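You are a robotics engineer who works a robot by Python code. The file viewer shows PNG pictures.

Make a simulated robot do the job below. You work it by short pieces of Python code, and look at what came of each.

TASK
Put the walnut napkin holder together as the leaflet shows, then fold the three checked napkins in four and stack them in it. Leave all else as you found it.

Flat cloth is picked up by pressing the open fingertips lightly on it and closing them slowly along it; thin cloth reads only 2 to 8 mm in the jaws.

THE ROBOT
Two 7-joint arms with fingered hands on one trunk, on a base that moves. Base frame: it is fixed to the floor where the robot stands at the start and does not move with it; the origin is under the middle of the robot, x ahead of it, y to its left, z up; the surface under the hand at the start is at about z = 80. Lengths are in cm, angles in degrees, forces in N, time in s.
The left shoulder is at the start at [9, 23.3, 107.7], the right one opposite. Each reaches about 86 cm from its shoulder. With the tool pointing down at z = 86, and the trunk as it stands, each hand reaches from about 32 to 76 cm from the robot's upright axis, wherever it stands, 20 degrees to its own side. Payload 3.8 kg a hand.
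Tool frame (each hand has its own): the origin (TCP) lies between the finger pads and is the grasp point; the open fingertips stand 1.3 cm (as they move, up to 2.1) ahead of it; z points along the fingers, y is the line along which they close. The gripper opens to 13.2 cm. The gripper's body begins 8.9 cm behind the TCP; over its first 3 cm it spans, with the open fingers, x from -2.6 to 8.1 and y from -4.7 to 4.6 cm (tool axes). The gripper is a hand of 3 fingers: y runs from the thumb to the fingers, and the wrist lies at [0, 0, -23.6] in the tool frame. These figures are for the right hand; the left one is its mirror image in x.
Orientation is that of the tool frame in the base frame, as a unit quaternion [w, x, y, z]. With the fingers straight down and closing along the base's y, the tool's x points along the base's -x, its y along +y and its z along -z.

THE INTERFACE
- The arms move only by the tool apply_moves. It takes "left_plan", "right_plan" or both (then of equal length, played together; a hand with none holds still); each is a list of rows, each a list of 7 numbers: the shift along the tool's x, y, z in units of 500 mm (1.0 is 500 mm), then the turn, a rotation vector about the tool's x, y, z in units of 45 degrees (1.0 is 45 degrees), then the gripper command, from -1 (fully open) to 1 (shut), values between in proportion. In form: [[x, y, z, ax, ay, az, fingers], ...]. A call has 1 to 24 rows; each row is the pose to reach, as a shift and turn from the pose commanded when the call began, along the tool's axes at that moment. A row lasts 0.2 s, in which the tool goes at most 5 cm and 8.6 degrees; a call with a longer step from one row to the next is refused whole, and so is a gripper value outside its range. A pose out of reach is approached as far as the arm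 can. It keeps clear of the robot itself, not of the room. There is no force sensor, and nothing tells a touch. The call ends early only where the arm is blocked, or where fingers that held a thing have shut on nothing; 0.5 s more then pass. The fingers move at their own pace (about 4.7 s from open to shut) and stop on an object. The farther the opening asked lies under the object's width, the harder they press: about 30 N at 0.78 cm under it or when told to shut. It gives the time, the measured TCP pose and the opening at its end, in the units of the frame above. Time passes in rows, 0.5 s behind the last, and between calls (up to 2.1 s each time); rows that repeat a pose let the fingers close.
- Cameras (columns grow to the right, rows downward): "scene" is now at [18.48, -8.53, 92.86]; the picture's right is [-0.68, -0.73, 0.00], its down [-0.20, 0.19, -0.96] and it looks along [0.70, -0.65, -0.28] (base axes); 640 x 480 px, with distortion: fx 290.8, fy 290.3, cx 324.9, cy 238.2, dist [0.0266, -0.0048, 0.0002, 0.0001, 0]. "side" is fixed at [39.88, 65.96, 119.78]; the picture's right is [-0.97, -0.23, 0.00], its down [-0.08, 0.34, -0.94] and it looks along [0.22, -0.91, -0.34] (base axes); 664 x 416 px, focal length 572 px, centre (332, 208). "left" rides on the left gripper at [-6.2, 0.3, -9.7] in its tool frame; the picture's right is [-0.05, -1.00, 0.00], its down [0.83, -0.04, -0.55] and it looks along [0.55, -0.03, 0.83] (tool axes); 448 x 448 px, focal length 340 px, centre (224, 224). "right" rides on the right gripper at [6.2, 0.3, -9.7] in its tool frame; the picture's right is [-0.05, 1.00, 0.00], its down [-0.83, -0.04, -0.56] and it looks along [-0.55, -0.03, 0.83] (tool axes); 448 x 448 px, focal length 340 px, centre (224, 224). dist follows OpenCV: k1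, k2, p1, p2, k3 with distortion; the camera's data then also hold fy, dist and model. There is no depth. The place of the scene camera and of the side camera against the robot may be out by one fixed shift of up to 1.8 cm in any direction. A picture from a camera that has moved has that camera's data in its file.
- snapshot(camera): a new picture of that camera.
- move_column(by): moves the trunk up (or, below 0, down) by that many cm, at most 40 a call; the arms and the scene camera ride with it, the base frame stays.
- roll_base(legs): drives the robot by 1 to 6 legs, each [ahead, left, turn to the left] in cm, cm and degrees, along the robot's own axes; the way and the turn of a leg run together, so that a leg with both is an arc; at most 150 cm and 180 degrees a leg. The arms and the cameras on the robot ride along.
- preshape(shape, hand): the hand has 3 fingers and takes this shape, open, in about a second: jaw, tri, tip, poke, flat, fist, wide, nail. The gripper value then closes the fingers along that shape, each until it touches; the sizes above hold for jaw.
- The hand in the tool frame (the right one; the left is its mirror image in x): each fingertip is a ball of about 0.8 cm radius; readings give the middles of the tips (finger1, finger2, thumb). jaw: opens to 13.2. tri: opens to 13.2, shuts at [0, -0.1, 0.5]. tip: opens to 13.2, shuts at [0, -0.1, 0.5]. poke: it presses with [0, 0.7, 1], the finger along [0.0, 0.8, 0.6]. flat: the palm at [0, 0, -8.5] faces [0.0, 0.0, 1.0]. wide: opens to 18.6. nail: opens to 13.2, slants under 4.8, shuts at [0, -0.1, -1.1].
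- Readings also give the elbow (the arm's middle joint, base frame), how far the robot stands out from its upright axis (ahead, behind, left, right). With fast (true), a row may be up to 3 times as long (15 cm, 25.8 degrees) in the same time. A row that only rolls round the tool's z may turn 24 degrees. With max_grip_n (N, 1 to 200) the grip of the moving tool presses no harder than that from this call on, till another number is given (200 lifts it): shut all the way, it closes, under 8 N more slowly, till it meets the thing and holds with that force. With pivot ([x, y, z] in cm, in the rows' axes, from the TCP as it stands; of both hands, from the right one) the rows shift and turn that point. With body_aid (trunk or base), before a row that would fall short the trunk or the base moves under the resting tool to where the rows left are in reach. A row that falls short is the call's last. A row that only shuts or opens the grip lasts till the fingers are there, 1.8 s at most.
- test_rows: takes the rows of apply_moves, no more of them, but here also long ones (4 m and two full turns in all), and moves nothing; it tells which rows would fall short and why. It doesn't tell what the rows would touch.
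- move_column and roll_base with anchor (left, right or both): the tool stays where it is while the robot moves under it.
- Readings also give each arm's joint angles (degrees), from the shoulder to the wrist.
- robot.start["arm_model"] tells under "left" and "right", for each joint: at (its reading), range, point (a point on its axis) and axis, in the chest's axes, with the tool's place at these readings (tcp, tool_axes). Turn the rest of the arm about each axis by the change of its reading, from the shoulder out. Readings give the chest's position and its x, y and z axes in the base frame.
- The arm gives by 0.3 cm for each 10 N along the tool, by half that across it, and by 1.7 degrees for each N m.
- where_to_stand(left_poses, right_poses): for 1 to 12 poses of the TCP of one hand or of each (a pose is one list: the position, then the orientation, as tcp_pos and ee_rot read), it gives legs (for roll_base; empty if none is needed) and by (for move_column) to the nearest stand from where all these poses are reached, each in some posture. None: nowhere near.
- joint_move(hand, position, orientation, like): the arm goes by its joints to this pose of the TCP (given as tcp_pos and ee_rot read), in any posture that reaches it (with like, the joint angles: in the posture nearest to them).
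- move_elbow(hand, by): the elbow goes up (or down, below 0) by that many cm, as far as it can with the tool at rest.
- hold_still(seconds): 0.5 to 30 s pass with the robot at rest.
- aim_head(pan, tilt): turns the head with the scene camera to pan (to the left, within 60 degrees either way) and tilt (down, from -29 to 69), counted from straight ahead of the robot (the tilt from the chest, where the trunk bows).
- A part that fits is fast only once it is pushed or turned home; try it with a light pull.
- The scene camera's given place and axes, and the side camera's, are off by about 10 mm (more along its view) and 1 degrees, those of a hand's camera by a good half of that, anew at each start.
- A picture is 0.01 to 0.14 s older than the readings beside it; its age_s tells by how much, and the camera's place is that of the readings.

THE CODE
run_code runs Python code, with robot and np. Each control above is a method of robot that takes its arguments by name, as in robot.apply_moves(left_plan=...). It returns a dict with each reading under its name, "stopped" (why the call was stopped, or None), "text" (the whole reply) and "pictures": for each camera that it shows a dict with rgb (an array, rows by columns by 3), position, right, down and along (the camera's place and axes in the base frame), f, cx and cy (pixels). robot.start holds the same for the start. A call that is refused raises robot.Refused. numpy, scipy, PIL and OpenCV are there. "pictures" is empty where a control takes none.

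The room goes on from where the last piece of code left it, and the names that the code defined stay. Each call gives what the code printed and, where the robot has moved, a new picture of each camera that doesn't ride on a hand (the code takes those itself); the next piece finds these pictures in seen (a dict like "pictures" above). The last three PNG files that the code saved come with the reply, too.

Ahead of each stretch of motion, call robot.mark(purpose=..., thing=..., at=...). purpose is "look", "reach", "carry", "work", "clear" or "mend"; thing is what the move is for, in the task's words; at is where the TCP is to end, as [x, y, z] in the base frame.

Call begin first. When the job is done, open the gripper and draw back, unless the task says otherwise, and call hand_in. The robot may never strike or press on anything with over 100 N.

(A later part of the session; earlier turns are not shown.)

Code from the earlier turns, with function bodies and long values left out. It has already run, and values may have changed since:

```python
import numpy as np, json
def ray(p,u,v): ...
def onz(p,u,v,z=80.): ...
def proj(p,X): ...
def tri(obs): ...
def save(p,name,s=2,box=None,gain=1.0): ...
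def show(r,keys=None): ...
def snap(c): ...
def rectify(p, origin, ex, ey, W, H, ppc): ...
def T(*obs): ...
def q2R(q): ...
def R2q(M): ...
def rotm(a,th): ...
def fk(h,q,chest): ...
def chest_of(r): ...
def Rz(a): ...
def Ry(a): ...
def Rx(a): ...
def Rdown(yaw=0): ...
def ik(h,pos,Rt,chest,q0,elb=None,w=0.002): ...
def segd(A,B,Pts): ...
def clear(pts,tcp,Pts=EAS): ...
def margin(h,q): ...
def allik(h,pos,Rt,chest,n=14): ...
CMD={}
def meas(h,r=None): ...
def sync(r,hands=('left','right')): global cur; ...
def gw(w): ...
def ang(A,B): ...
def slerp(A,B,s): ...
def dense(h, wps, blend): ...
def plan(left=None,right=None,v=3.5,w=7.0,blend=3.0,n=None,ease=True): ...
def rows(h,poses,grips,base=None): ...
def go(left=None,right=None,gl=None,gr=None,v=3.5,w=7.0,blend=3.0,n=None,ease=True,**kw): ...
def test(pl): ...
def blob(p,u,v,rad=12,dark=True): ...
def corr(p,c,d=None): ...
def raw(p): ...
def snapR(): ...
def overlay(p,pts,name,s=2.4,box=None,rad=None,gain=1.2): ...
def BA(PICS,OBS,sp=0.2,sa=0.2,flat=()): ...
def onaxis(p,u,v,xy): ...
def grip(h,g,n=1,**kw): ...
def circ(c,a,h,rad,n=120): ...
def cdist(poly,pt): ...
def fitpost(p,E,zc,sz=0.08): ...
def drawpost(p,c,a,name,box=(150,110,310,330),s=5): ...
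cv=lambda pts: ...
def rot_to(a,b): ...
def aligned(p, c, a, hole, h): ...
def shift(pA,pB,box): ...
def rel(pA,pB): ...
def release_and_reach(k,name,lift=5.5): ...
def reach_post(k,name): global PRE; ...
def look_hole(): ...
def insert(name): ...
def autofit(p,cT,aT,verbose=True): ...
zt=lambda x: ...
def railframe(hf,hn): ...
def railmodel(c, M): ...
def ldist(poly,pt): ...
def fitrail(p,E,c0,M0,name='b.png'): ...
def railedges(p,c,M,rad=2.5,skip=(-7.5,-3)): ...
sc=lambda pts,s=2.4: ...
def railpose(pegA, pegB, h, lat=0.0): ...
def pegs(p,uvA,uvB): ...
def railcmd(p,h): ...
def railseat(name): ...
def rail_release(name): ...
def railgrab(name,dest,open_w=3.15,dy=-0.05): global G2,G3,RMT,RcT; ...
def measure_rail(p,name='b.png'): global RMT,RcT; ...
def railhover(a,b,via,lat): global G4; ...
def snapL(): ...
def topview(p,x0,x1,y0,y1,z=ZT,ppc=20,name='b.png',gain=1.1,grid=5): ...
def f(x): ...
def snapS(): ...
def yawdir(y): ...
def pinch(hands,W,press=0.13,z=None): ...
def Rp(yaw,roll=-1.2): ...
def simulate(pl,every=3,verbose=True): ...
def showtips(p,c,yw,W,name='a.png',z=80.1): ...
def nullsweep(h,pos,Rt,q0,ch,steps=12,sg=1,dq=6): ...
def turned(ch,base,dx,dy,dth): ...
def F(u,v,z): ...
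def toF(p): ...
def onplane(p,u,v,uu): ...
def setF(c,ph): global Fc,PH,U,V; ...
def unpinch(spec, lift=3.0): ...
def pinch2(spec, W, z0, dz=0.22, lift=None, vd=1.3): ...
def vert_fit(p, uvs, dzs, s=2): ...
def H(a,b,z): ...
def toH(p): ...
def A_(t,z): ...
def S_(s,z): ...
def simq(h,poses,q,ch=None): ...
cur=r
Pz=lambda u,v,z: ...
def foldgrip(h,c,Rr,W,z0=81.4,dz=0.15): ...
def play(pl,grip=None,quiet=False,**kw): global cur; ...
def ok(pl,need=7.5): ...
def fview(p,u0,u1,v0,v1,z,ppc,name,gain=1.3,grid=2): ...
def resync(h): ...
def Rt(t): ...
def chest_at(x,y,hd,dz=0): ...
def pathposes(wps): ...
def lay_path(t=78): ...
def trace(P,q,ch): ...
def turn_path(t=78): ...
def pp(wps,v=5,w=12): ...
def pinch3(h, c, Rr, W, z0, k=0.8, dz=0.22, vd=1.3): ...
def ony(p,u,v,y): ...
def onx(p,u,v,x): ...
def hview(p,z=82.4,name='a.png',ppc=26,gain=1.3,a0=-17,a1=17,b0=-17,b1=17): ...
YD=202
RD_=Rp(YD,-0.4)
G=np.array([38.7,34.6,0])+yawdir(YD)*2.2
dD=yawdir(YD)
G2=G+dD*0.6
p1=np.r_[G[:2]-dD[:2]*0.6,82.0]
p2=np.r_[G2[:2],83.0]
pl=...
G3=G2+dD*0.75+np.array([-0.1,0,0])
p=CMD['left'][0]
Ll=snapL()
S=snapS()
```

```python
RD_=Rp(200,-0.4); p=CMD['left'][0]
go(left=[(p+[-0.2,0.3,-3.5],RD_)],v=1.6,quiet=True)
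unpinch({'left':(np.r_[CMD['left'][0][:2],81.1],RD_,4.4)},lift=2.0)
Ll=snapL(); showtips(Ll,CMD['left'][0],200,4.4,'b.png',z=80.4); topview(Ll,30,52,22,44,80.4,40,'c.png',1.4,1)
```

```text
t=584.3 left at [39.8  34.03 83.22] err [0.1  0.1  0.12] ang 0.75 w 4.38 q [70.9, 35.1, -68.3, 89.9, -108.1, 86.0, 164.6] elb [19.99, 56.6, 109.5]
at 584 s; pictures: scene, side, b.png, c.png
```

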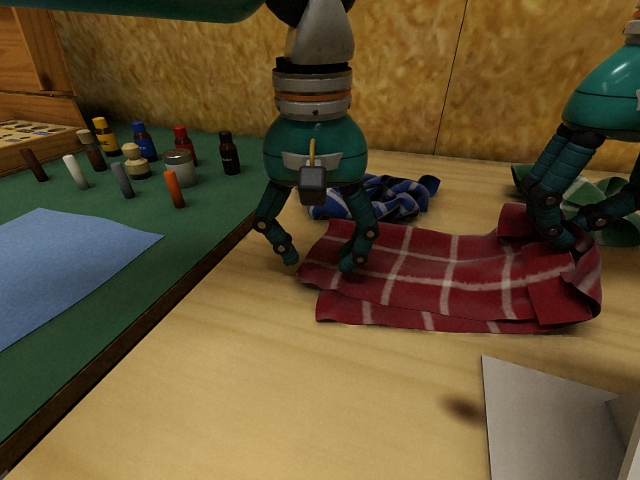

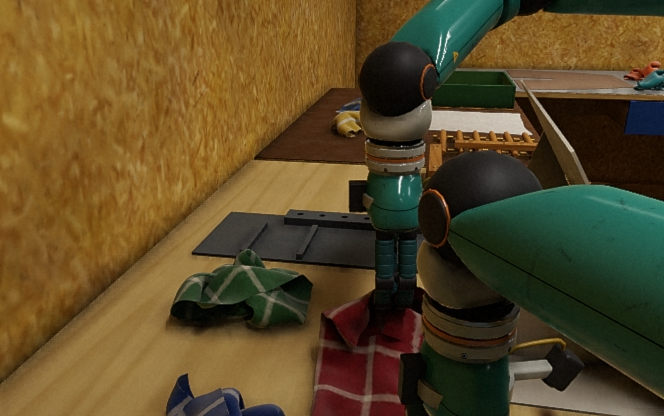

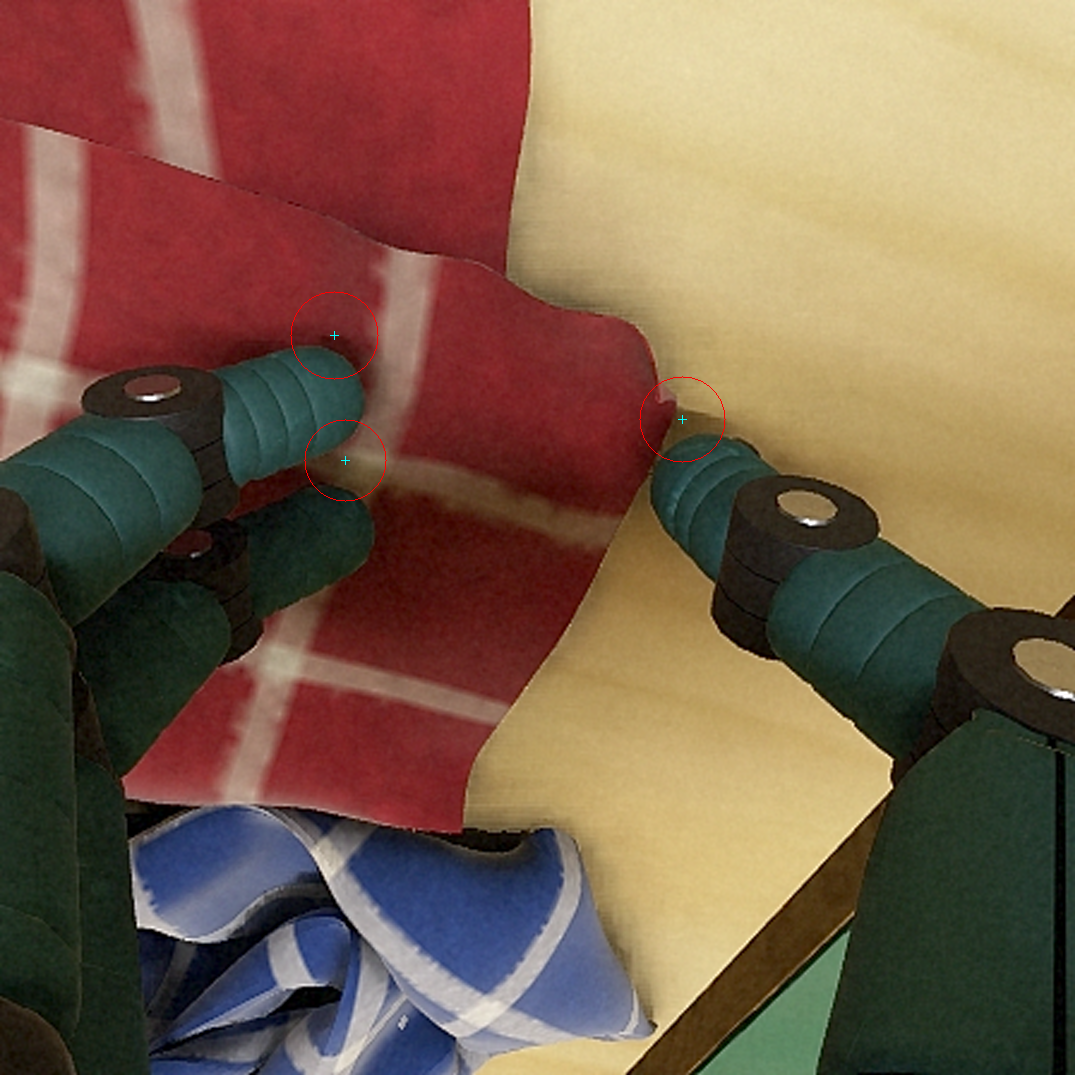

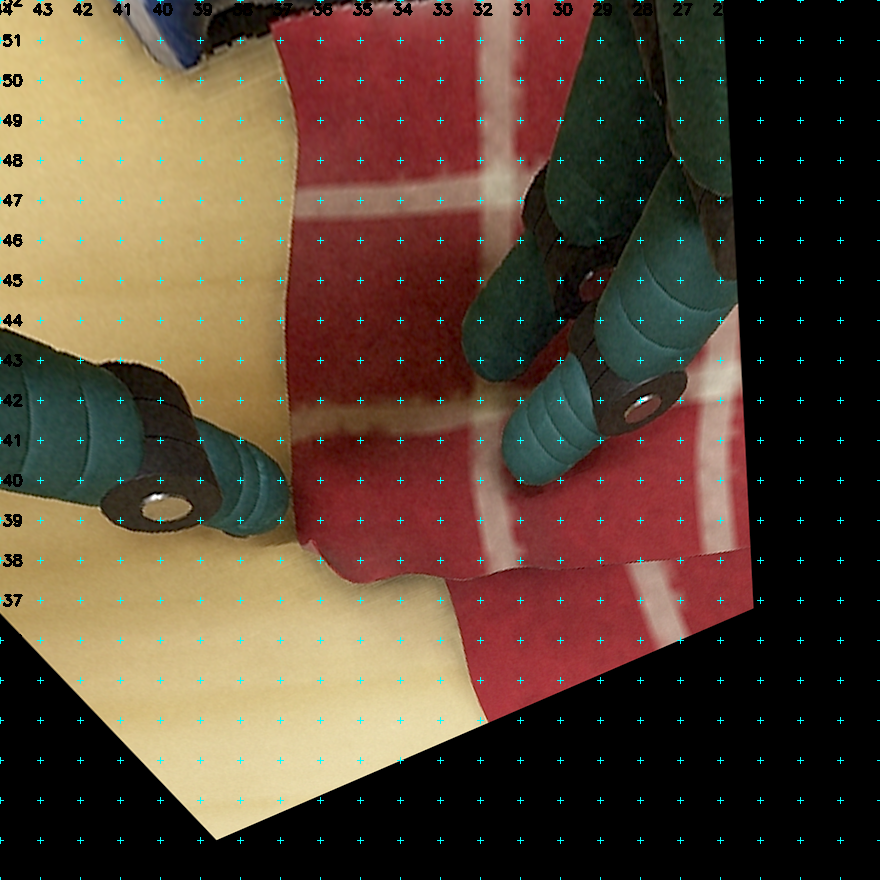

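```python
dD=yawdir(200); G=np.array([38.75,35.3,0])+dD*3.05
r=pinch3('left',G,RD_,4.4,81.18,k=0.9)
p=CMD['left'][0]
if r['left_gripper_width']>0.45: go(left=[(p+[0,0,2.5],RD_),(p+[0.5,0.5,5.5],Rp(196,0))],v=1.6)
print(cur['left_fingertips'])
Ll=snapL(); S=snapS(); save(Ll,'b.png',2,gain=1.3); save(S,'a.png',8,box=(270,210,410,335),gain=1.5)
```

```text
t=588.2 left at [39.32 34.43 81.34] err [ 0.27 -0.03  0.38] ang 0.85 w 0.35 q [69.0, 35.3, -69.1, 89.9, -109.8, 84.2, 164.2] elb [19.4, 56.91, 108.52]
[[-1.27, 0.75, 0.38], [1.22, 0.27, 0.09], [0.04, -0.08, -0.08]]
[[-1.27, 0.75, 0.38], [1.22, 0.27, 0.09], [0.04, -0.08, -0.08]]
at 588 s; pictures: scene, side, b.png, a.png
```

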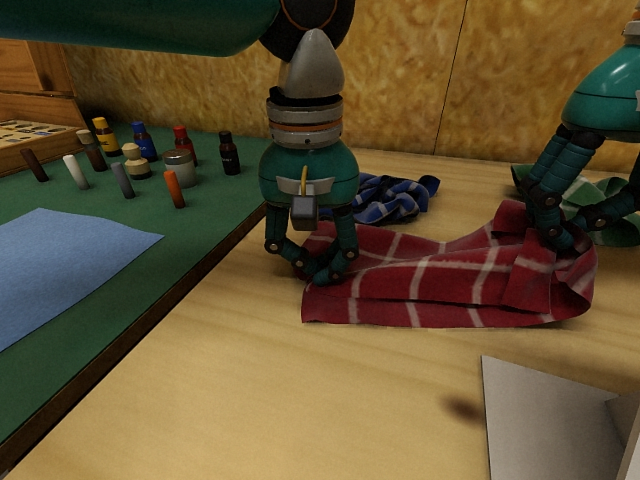

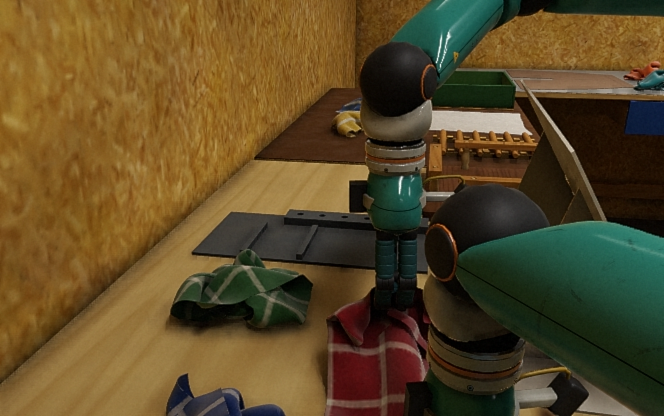

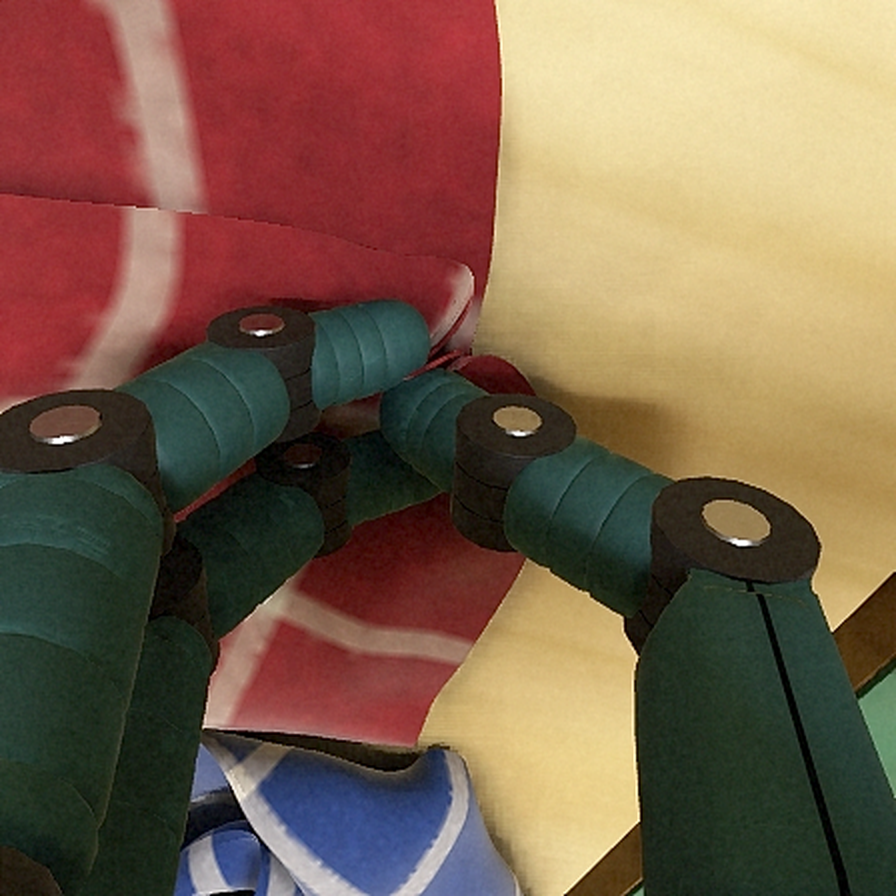

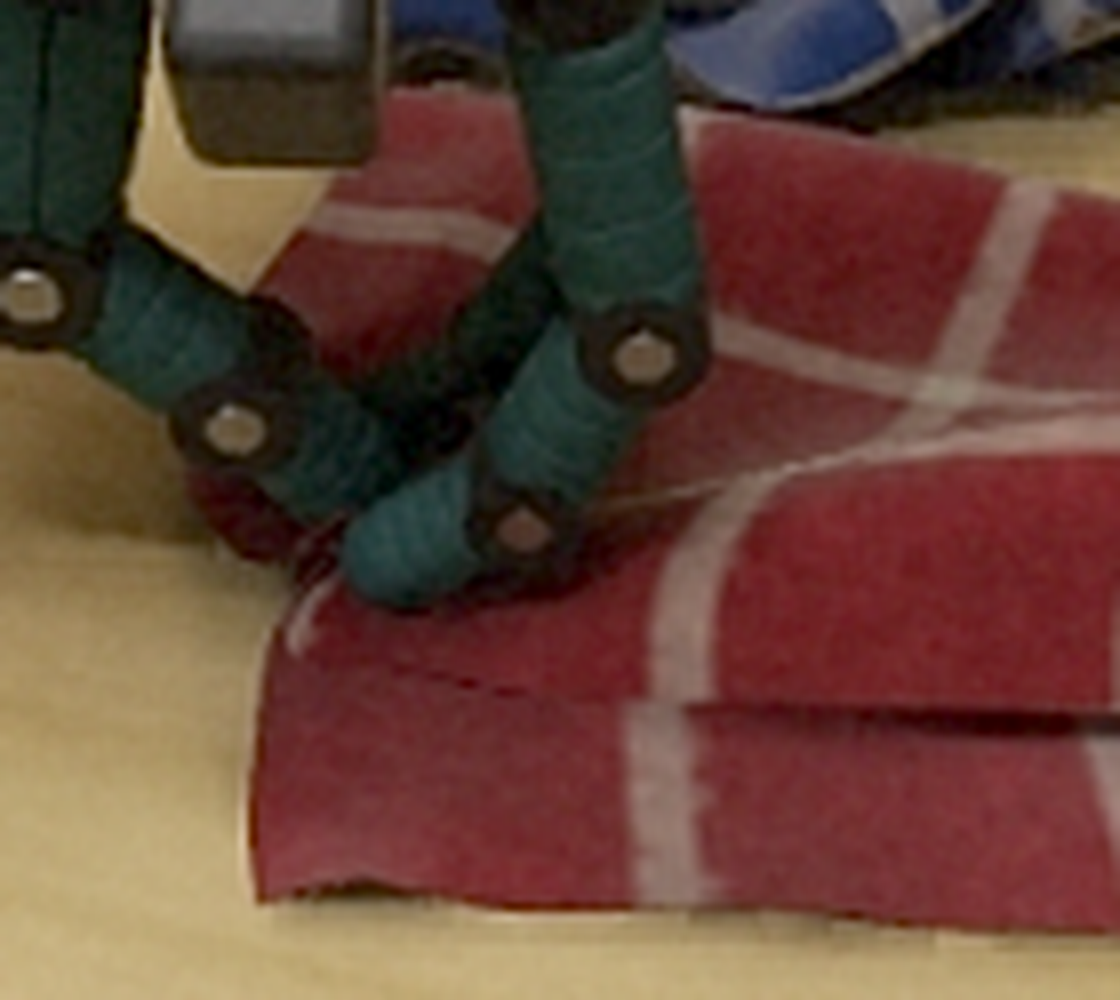

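```python
robot.mark(purpose='mend',thing='red checked napkin (corner)',at=[41,38,89])
p=CMD['left'][0]; pr=CMD['right'][0]; Rr0=CMD['right'][1]
plL=[(p+[0,0,z],RD_) for z in (0,0,0,0.3,0.9,1.8,2.8,3.8,4.6,5.0)]
plR=[(pr+[0,0,z],Rr0) for z in (-1,-2,-2.5,-2.5,-2.5,-2.5,-1.5,0.5,2.5,4)]
play({'left':plL,'right':plR},{'right':[1,1,gw(1.2),gw(1.8),gw(2.4),gw(3),gw(3.6),gw(4),gw(4),gw(4)]})
print(cur['left_fingertips'])
Ll=snapL(); S=snapS(); save(Ll,'b.png',2,gain=1.3); save(S,'a.png',8,box=(270,210,410,335),gain=1.5)
```

```text
t=590.6 left at [39.18 34.61 86.07] err [0.13 0.15 0.11] ang 0.75 w 0.28 q [72.2, 37.6, -66.4, 93.7, -106.0, 88.8, 165.8] elb [19.78, 57.69, 110.78]
t=590.6 right at [47.66 11.93 91.55] err [ 0.26 -0.07  0.05] ang 0.13 w 4.03 q [92.1, 52.3, -88.8, 92.2, -84.0, 74.5, 145.3] elb [35.21, -14.08, 122.81]
[[-1.27, 0.75, 0.38], [1.17, -0.1, -0.05], [-0.02, 0.01, -0.11]]
at 591 s; pictures: scene, side, b.png, a.png
```

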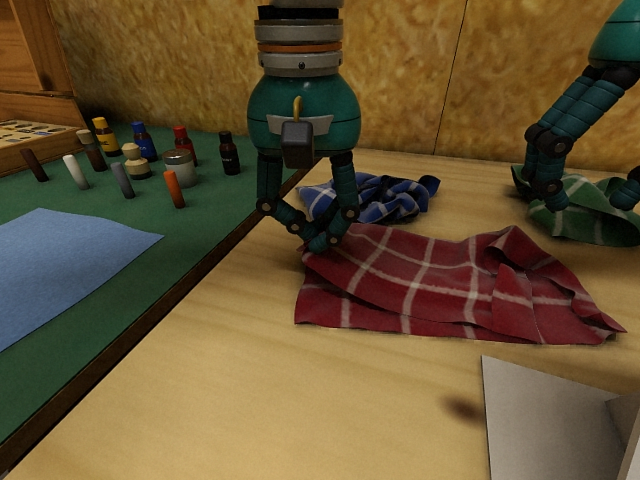

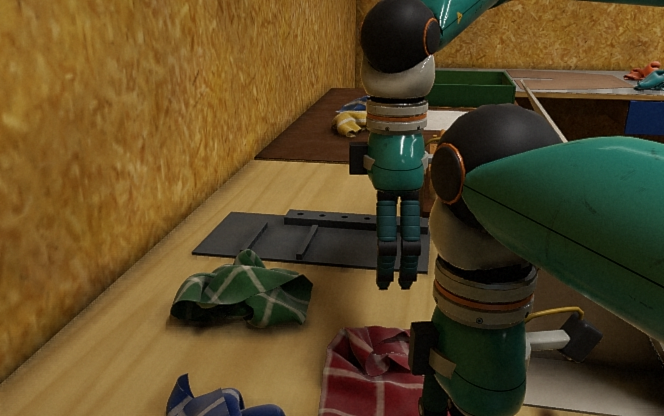

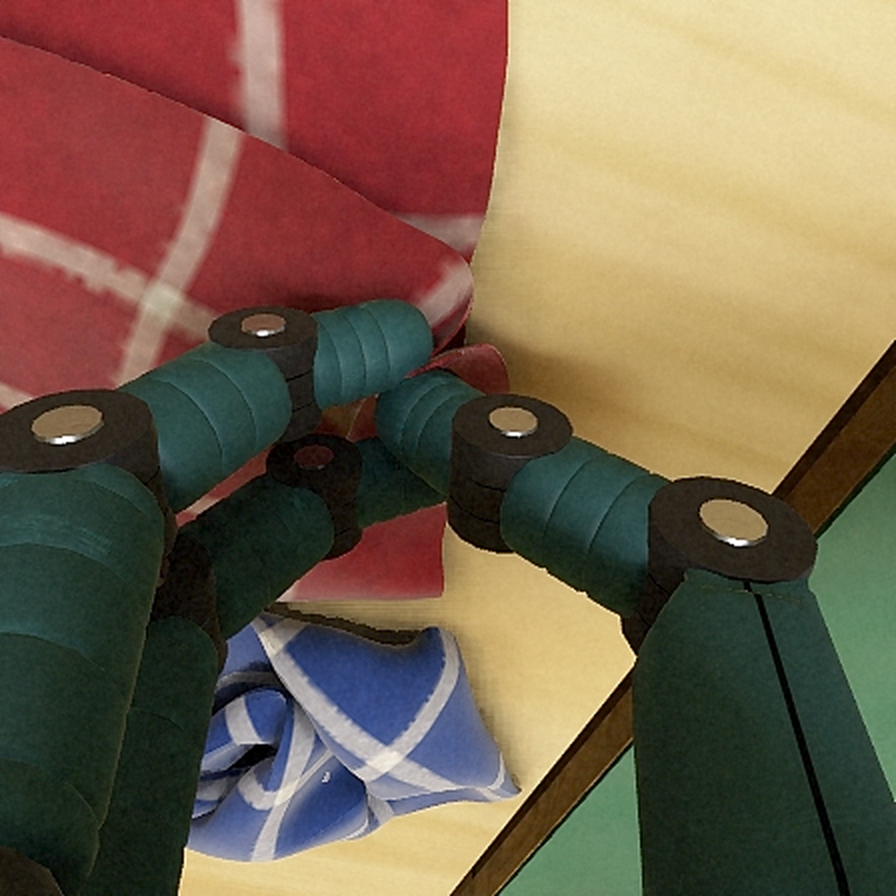

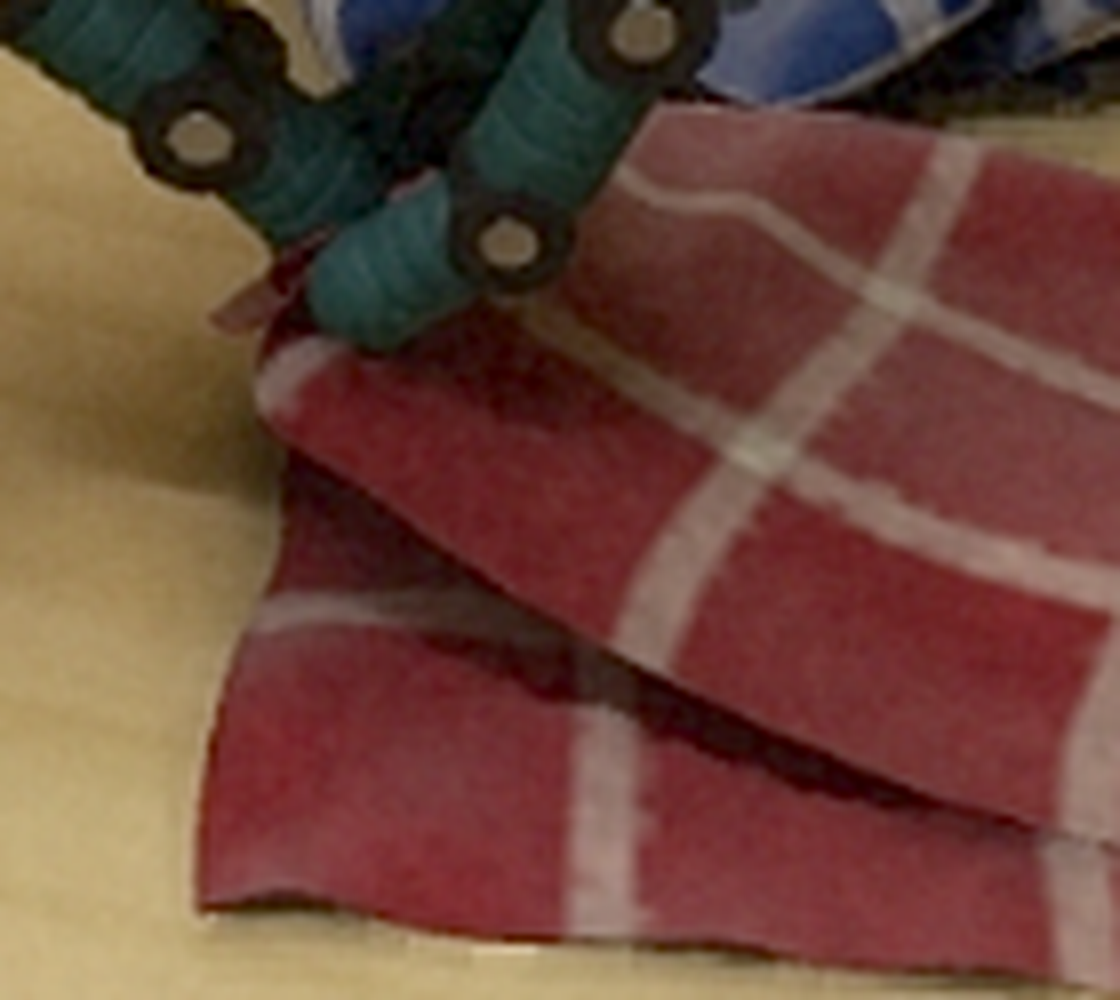

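```python
Rr_=snapR(); SD=snap('side'); save(Rr_,'b.png',2,gain=1.3); save(S,'a.png',6,box=(430,200,640,360),gain=1.4); topview(S,28,62,0,44,80.3,25,'c.png',1.3,2)
```

```text
at 591 s; pictures: b.png, a.png, c.png
```

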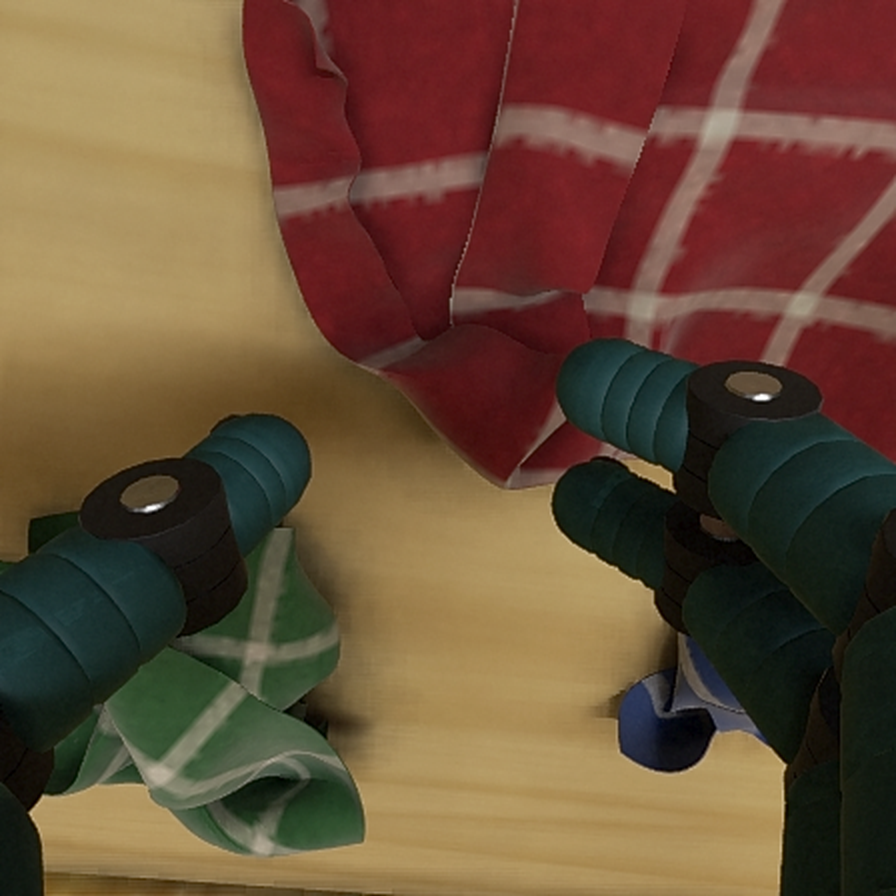

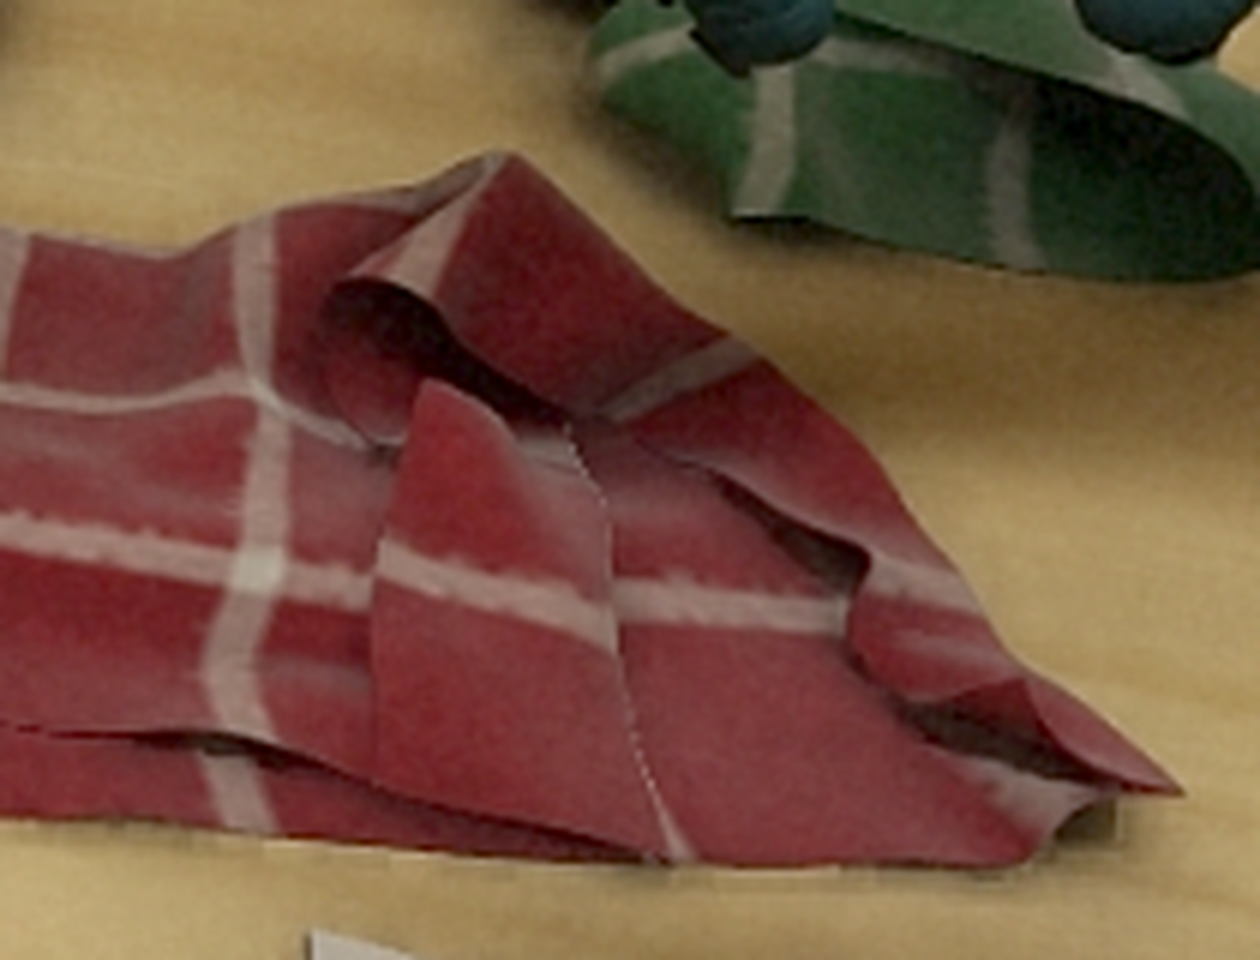

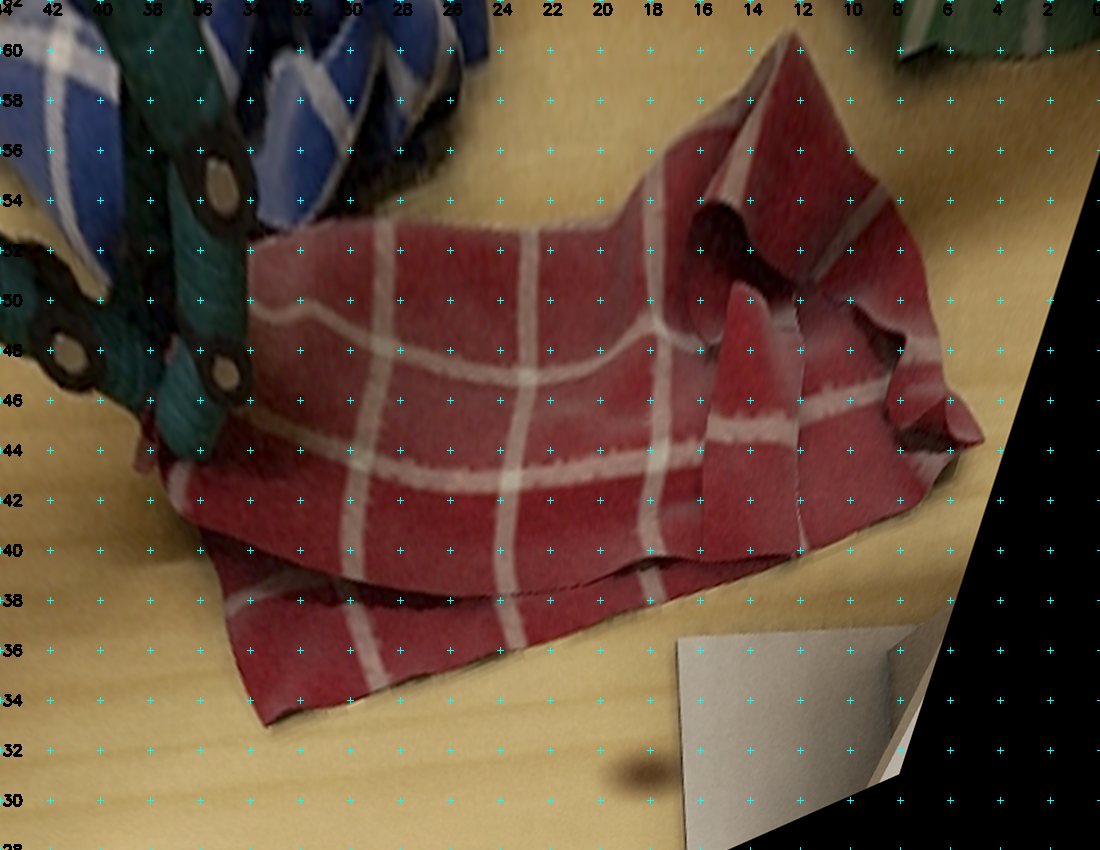

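```python
robot.mark(purpose='reach',thing='red checked napkin (second corner)',at=[36,31.5,81.2])
YA=228; RA=Rp(YA,-0.4)
pr=CMD['right'][0]; tgt=np.array([36.2,30.5,87.0])
plL=plan(left=[((42,40,89),Rp(185,0)),((45,45.5,91),Rp(165,0))],v=1.5,n=14)['left']
N=len(plL); wt=np.ones(N); wt[0]=0.5; wt[-1]=0.35; wt[-2]=0.7; ss=np.cumsum(wt)/wt.sum()
mid=np.array([44,22,93.])
plR=[((1-s)**2*pr+2*s*(1-s)*mid+s*s*tgt,Rp(15+(YA-15)*s,-0.4*s)) for s in ss]
pl={'left':plL,'right':plR}
# rows that turn over 8.6 degrees may only roll: split into a roll in place on the way and the approach
try:
    print(ok(pl)); play(pl,{'right':gw(3.4)})
except robot.Refused as e: print('refused',e)
Rr_=snapR(); S=snapS(); save(Rr_,'b.png',2,gain=1.3); topview(Rr_,26,48,22,44,80.3,40,'c.png',1.4,1); print(cur['left_fingertips'])
```

```text
left end q [ 78.  45. -65.  78. -98.  90. 110.] elbow [ 19.  60. 115.] wrist [ 45.  45. 115.] min clear [41.8 21.3 21.2] margin 8 ik err 0.0
right end q [ 93.  23. -87.  87. -91.  75. -43.] elbow [ 36.   2. 118.] wrist [ 36.  31. 111.] min clear [11.1  8.5 13.5] margin 34 ik err 0.0
NOT OK: right hand would fall short: row 12, 13, 14 (row 12: joint 3, 7 at its end (1 is at the shoulder); short by 0.7 cm and 115.0 degrees; the last pose is in reach with the trunk moved by -10.0 cm; with body_aid the robot looks for a place from which the rows are in reach)
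left fingertips at the last pose, as now bent (base frame): [[43.6, 45.2, 90.6], [46.1, 45.3, 91.0], [44.9, 45.6, 91.1]]
right fingertips at the last pose, as now bent (base frame): [[39.0, 29.4, 86.5], [37.4, 27.6, 86.5], [34.0, 32.4, 86.6]]
False
refused row 2 steps farther than a row can; nothing moved
[[-1.27, 0.75, 0.38], [1.17, -0.1, -0.05], [-0.02, 0.01, -0.11]]
at 591 s; pictures: scene, side, b.png, c.png
```

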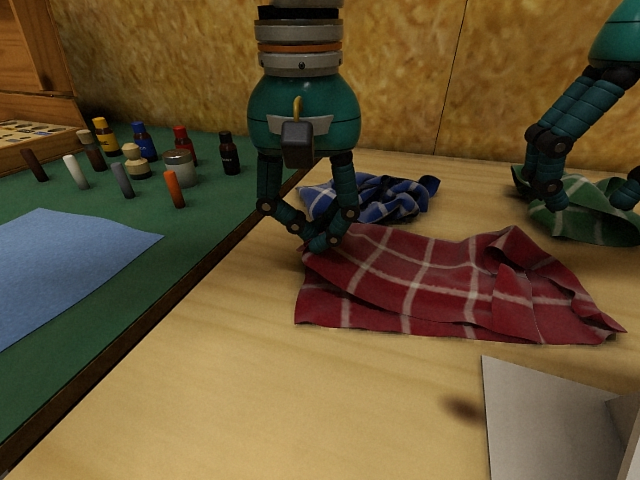

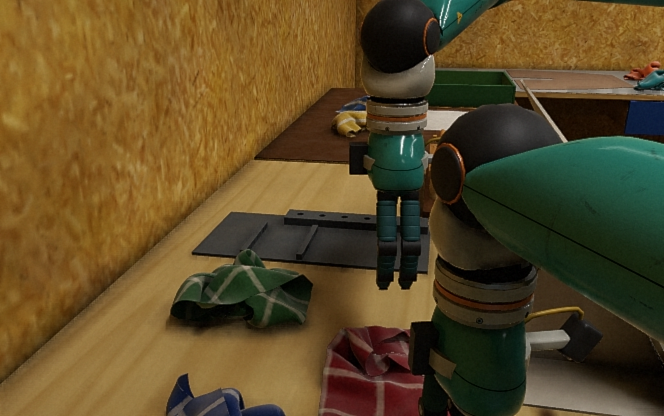

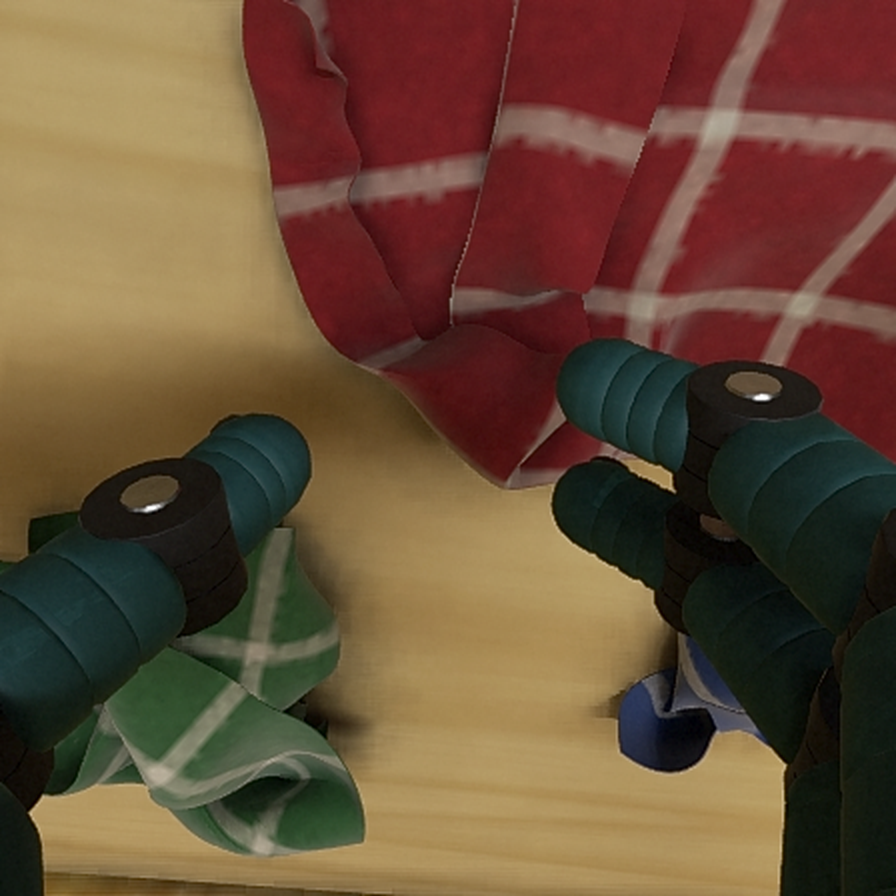

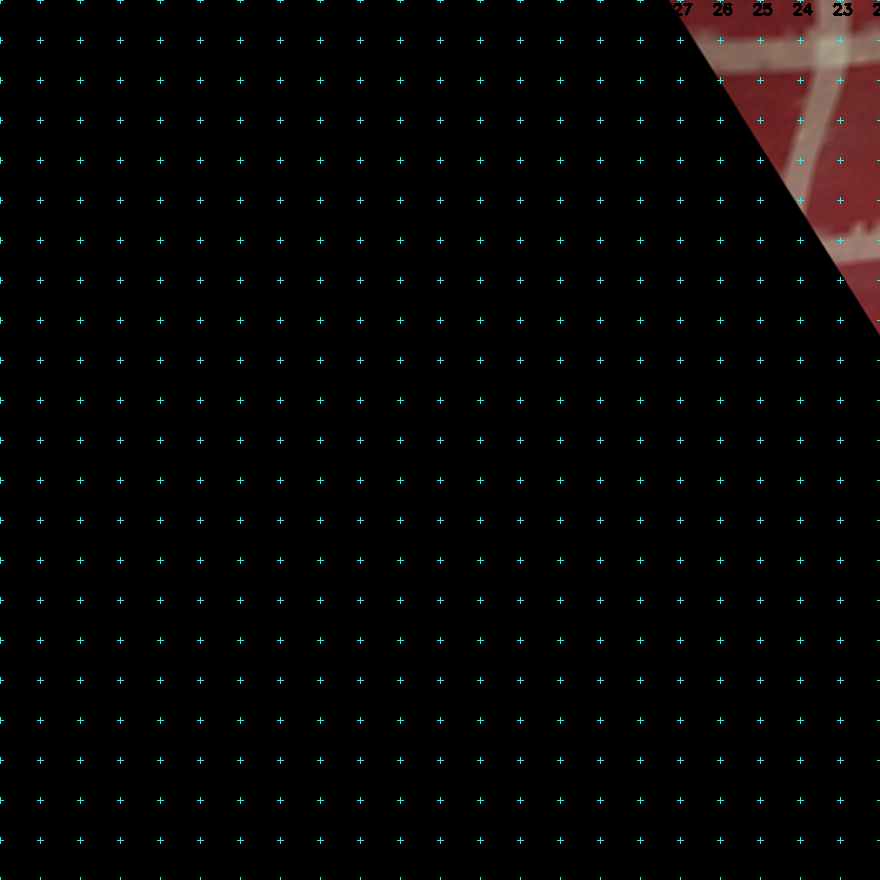

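```python
def sub(pl,a,b): return {h:v[a:b] for h,v in pl.items()}
plL=plan(left=[((42,40,89),Rp(185,0)),((45,45.5,91),Rp(165,0))],v=1.5,n=16)['left']
N=len(plL); wt=np.ones(N); wt[0]=0.5; wt[-1]=0.35; wt[-2]=0.7; ss=np.cumsum(wt)/wt.sum()
plR=[((1-s)**2*pr+2*s*(1-s)*mid+s*s*tgt,Rp(15+(YA-15)*s,-0.4*s)) for s in ss]
pl={'left':plL,'right':plR}
for a,b in ((0,9),(9,16)):
    part=sub(pl,a,b)
    if not ok(part): break
    play(part,{'right':gw(3.4)},fast=True)
Rr_=snapR(); S=snapS(); save(Rr_,'b.png',2,gain=1.3); topview(Rr_,26,48,22,44,80.3,40,'c.png',1.4,1); print(cur['left_fingertips'])
```

```text
left end q [  75.   43.  -65.   86. -101.   90.  136.] elbow [ 19.  60. 114.] wrist [ 42.  41. 113.] min clear [41.8 21.2 21.1] margin 8 ik err 0.01
right end q [ 93.  36. -86.  90. -87.  77.  35.] elbow [ 36.  -5. 121.] wrist [ 42.  23. 114.] min clear [13.3 12.9 13.4] margin 33 ik err 0.0
t=593.4 left at [42.47 40.92 89.37] err [0.02 0.1  0.12] ang 0.76 w 0.25 q [75.4, 43.2, -64.8, 87.2, -101.0, 89.3, 137.2] elb [19.1, 59.9, 113.71]
t=593.4 right at [41.92 23.06 90.67] err [-0.01 -0.11 -0.02] ang 0.29 w 3.4 q [93.2, 36.6, -85.8, 90.5, -87.3, 77.2, 35.8] elb [36.49, -5.51, 120.89]
left end q [ 78.  45. -65.  79. -98.  90. 110.] elbow [ 19.  60. 115.] wrist [ 45.  45. 115.] min clear [43.4 29.2 28.6] margin 25 ik err 0.01
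right end q [ 93.  23. -87.  87. -91.  76. -43.] elbow [ 36.   2. 118.] wrist [ 36.  31. 111.] min clear [11.1  8.5 13.5] margin 38 ik err 0.01
t=595.8 left at [45.02 45.59 91.18] err [0.02 0.09 0.18] ang 0.61 w 0.0 q [77.5, 45.4, -64.5, 79.2, -98.3, 89.4, 110.9] elb [18.91, 60.49, 115.29]
t=595.8 right at [36.16 30.46 87.02] err [-0.04 -0.04  0.02] ang 0.25 w 3.4 q [92.9, 23.0, -87.6, 86.8, -91.2, 75.2, -42.7] elb [35.59, 1.7, 118.4]
[[-1.27, 0.75, 0.38], [1.19, 0.02, 0.06], [0.05, 0.13, -0.15]]
at 596 s; pictures: scene, side, b.png, c.png
```

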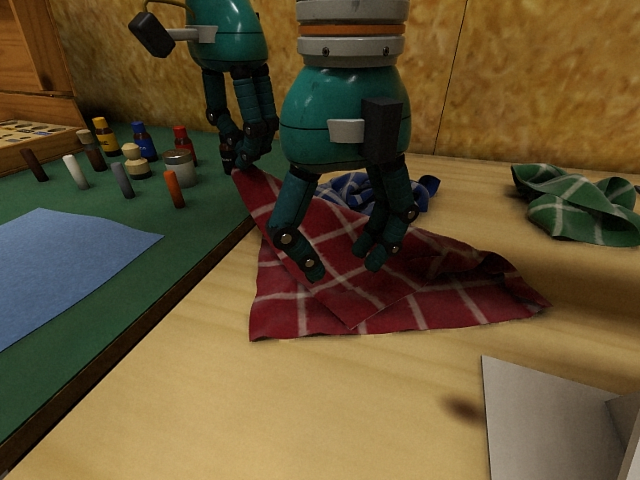

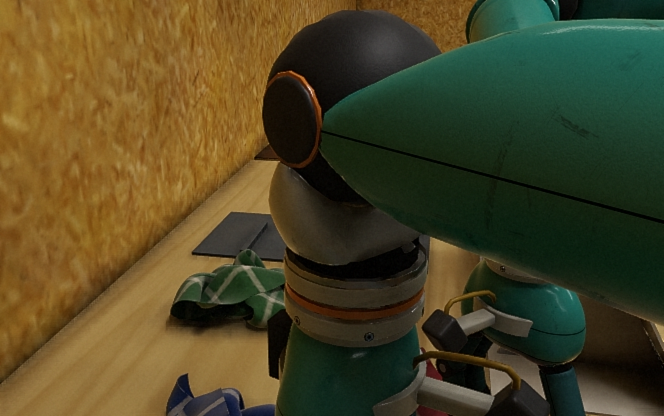

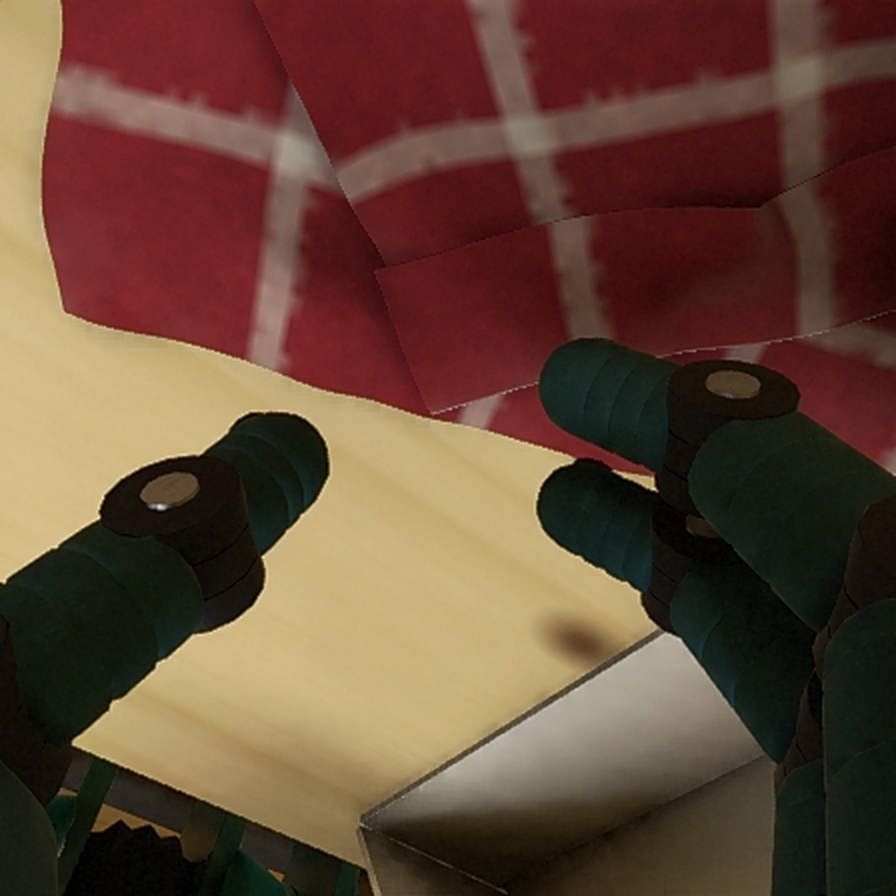

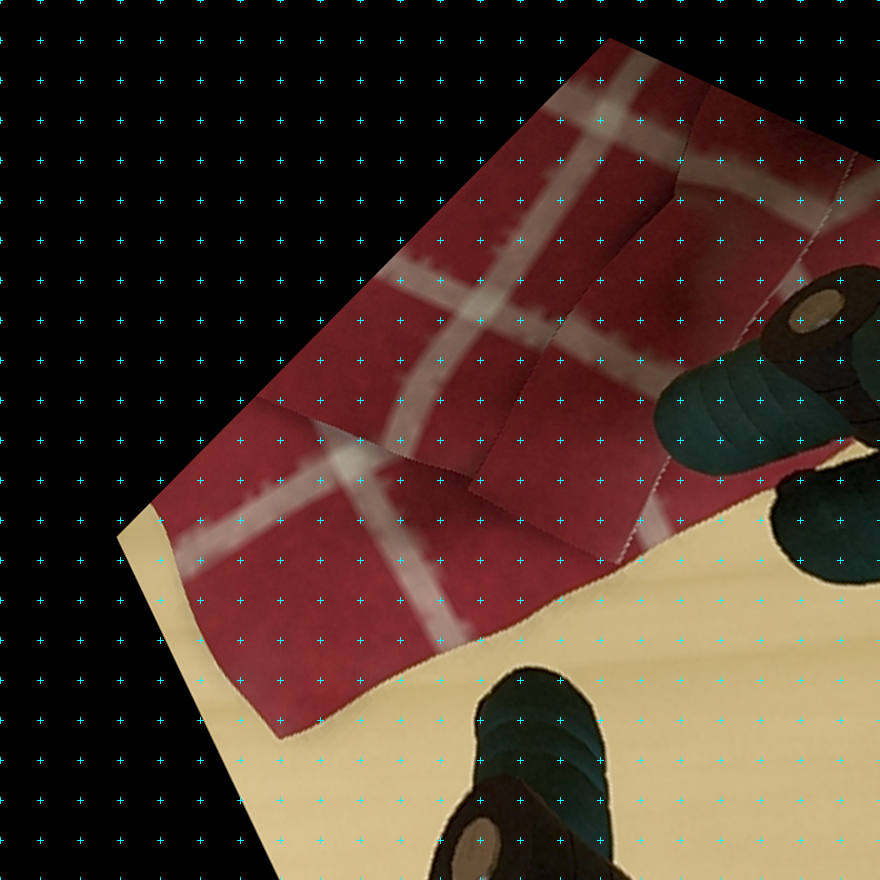

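```python
YA=252; RA=Rp(YA,-0.4); dA=yawdir(YA); A=onz(Rr_,33,157,80.3); print(A)
W=3.2; G=np.r_[A[:2],0]+dA*(1.35+(W+1.7)/2); print(G)
pl=plan(right=[(np.r_[G[:2],83.5],RA)],v=2.2)
if ok(pl): play(pl,{'right':gw(W)})
Rr_=snapR(); showtips(Rr_,G,YA,W,'b.png',z=80.3)
```

```text
[29.49 36.94 80.3 ]
[33.1  35.76  0.  ]
right end q [ 92.  12. -89.  78. -93.  73. -65.] elbow [ 34.   7. 116.] wrist [ 33.  36. 107.] min clear [ 8.7  6.1 16.5] margin 35 ik err 0.01
NOT OK: every row is in reach
right fingertips at the last pose, as now bent (base frame): [[35.7, 36.0, 83.0], [35.0, 33.8, 83.0], [30.5, 36.5, 83.2]]
at 596 s; pictures: scene, side, b.png
```

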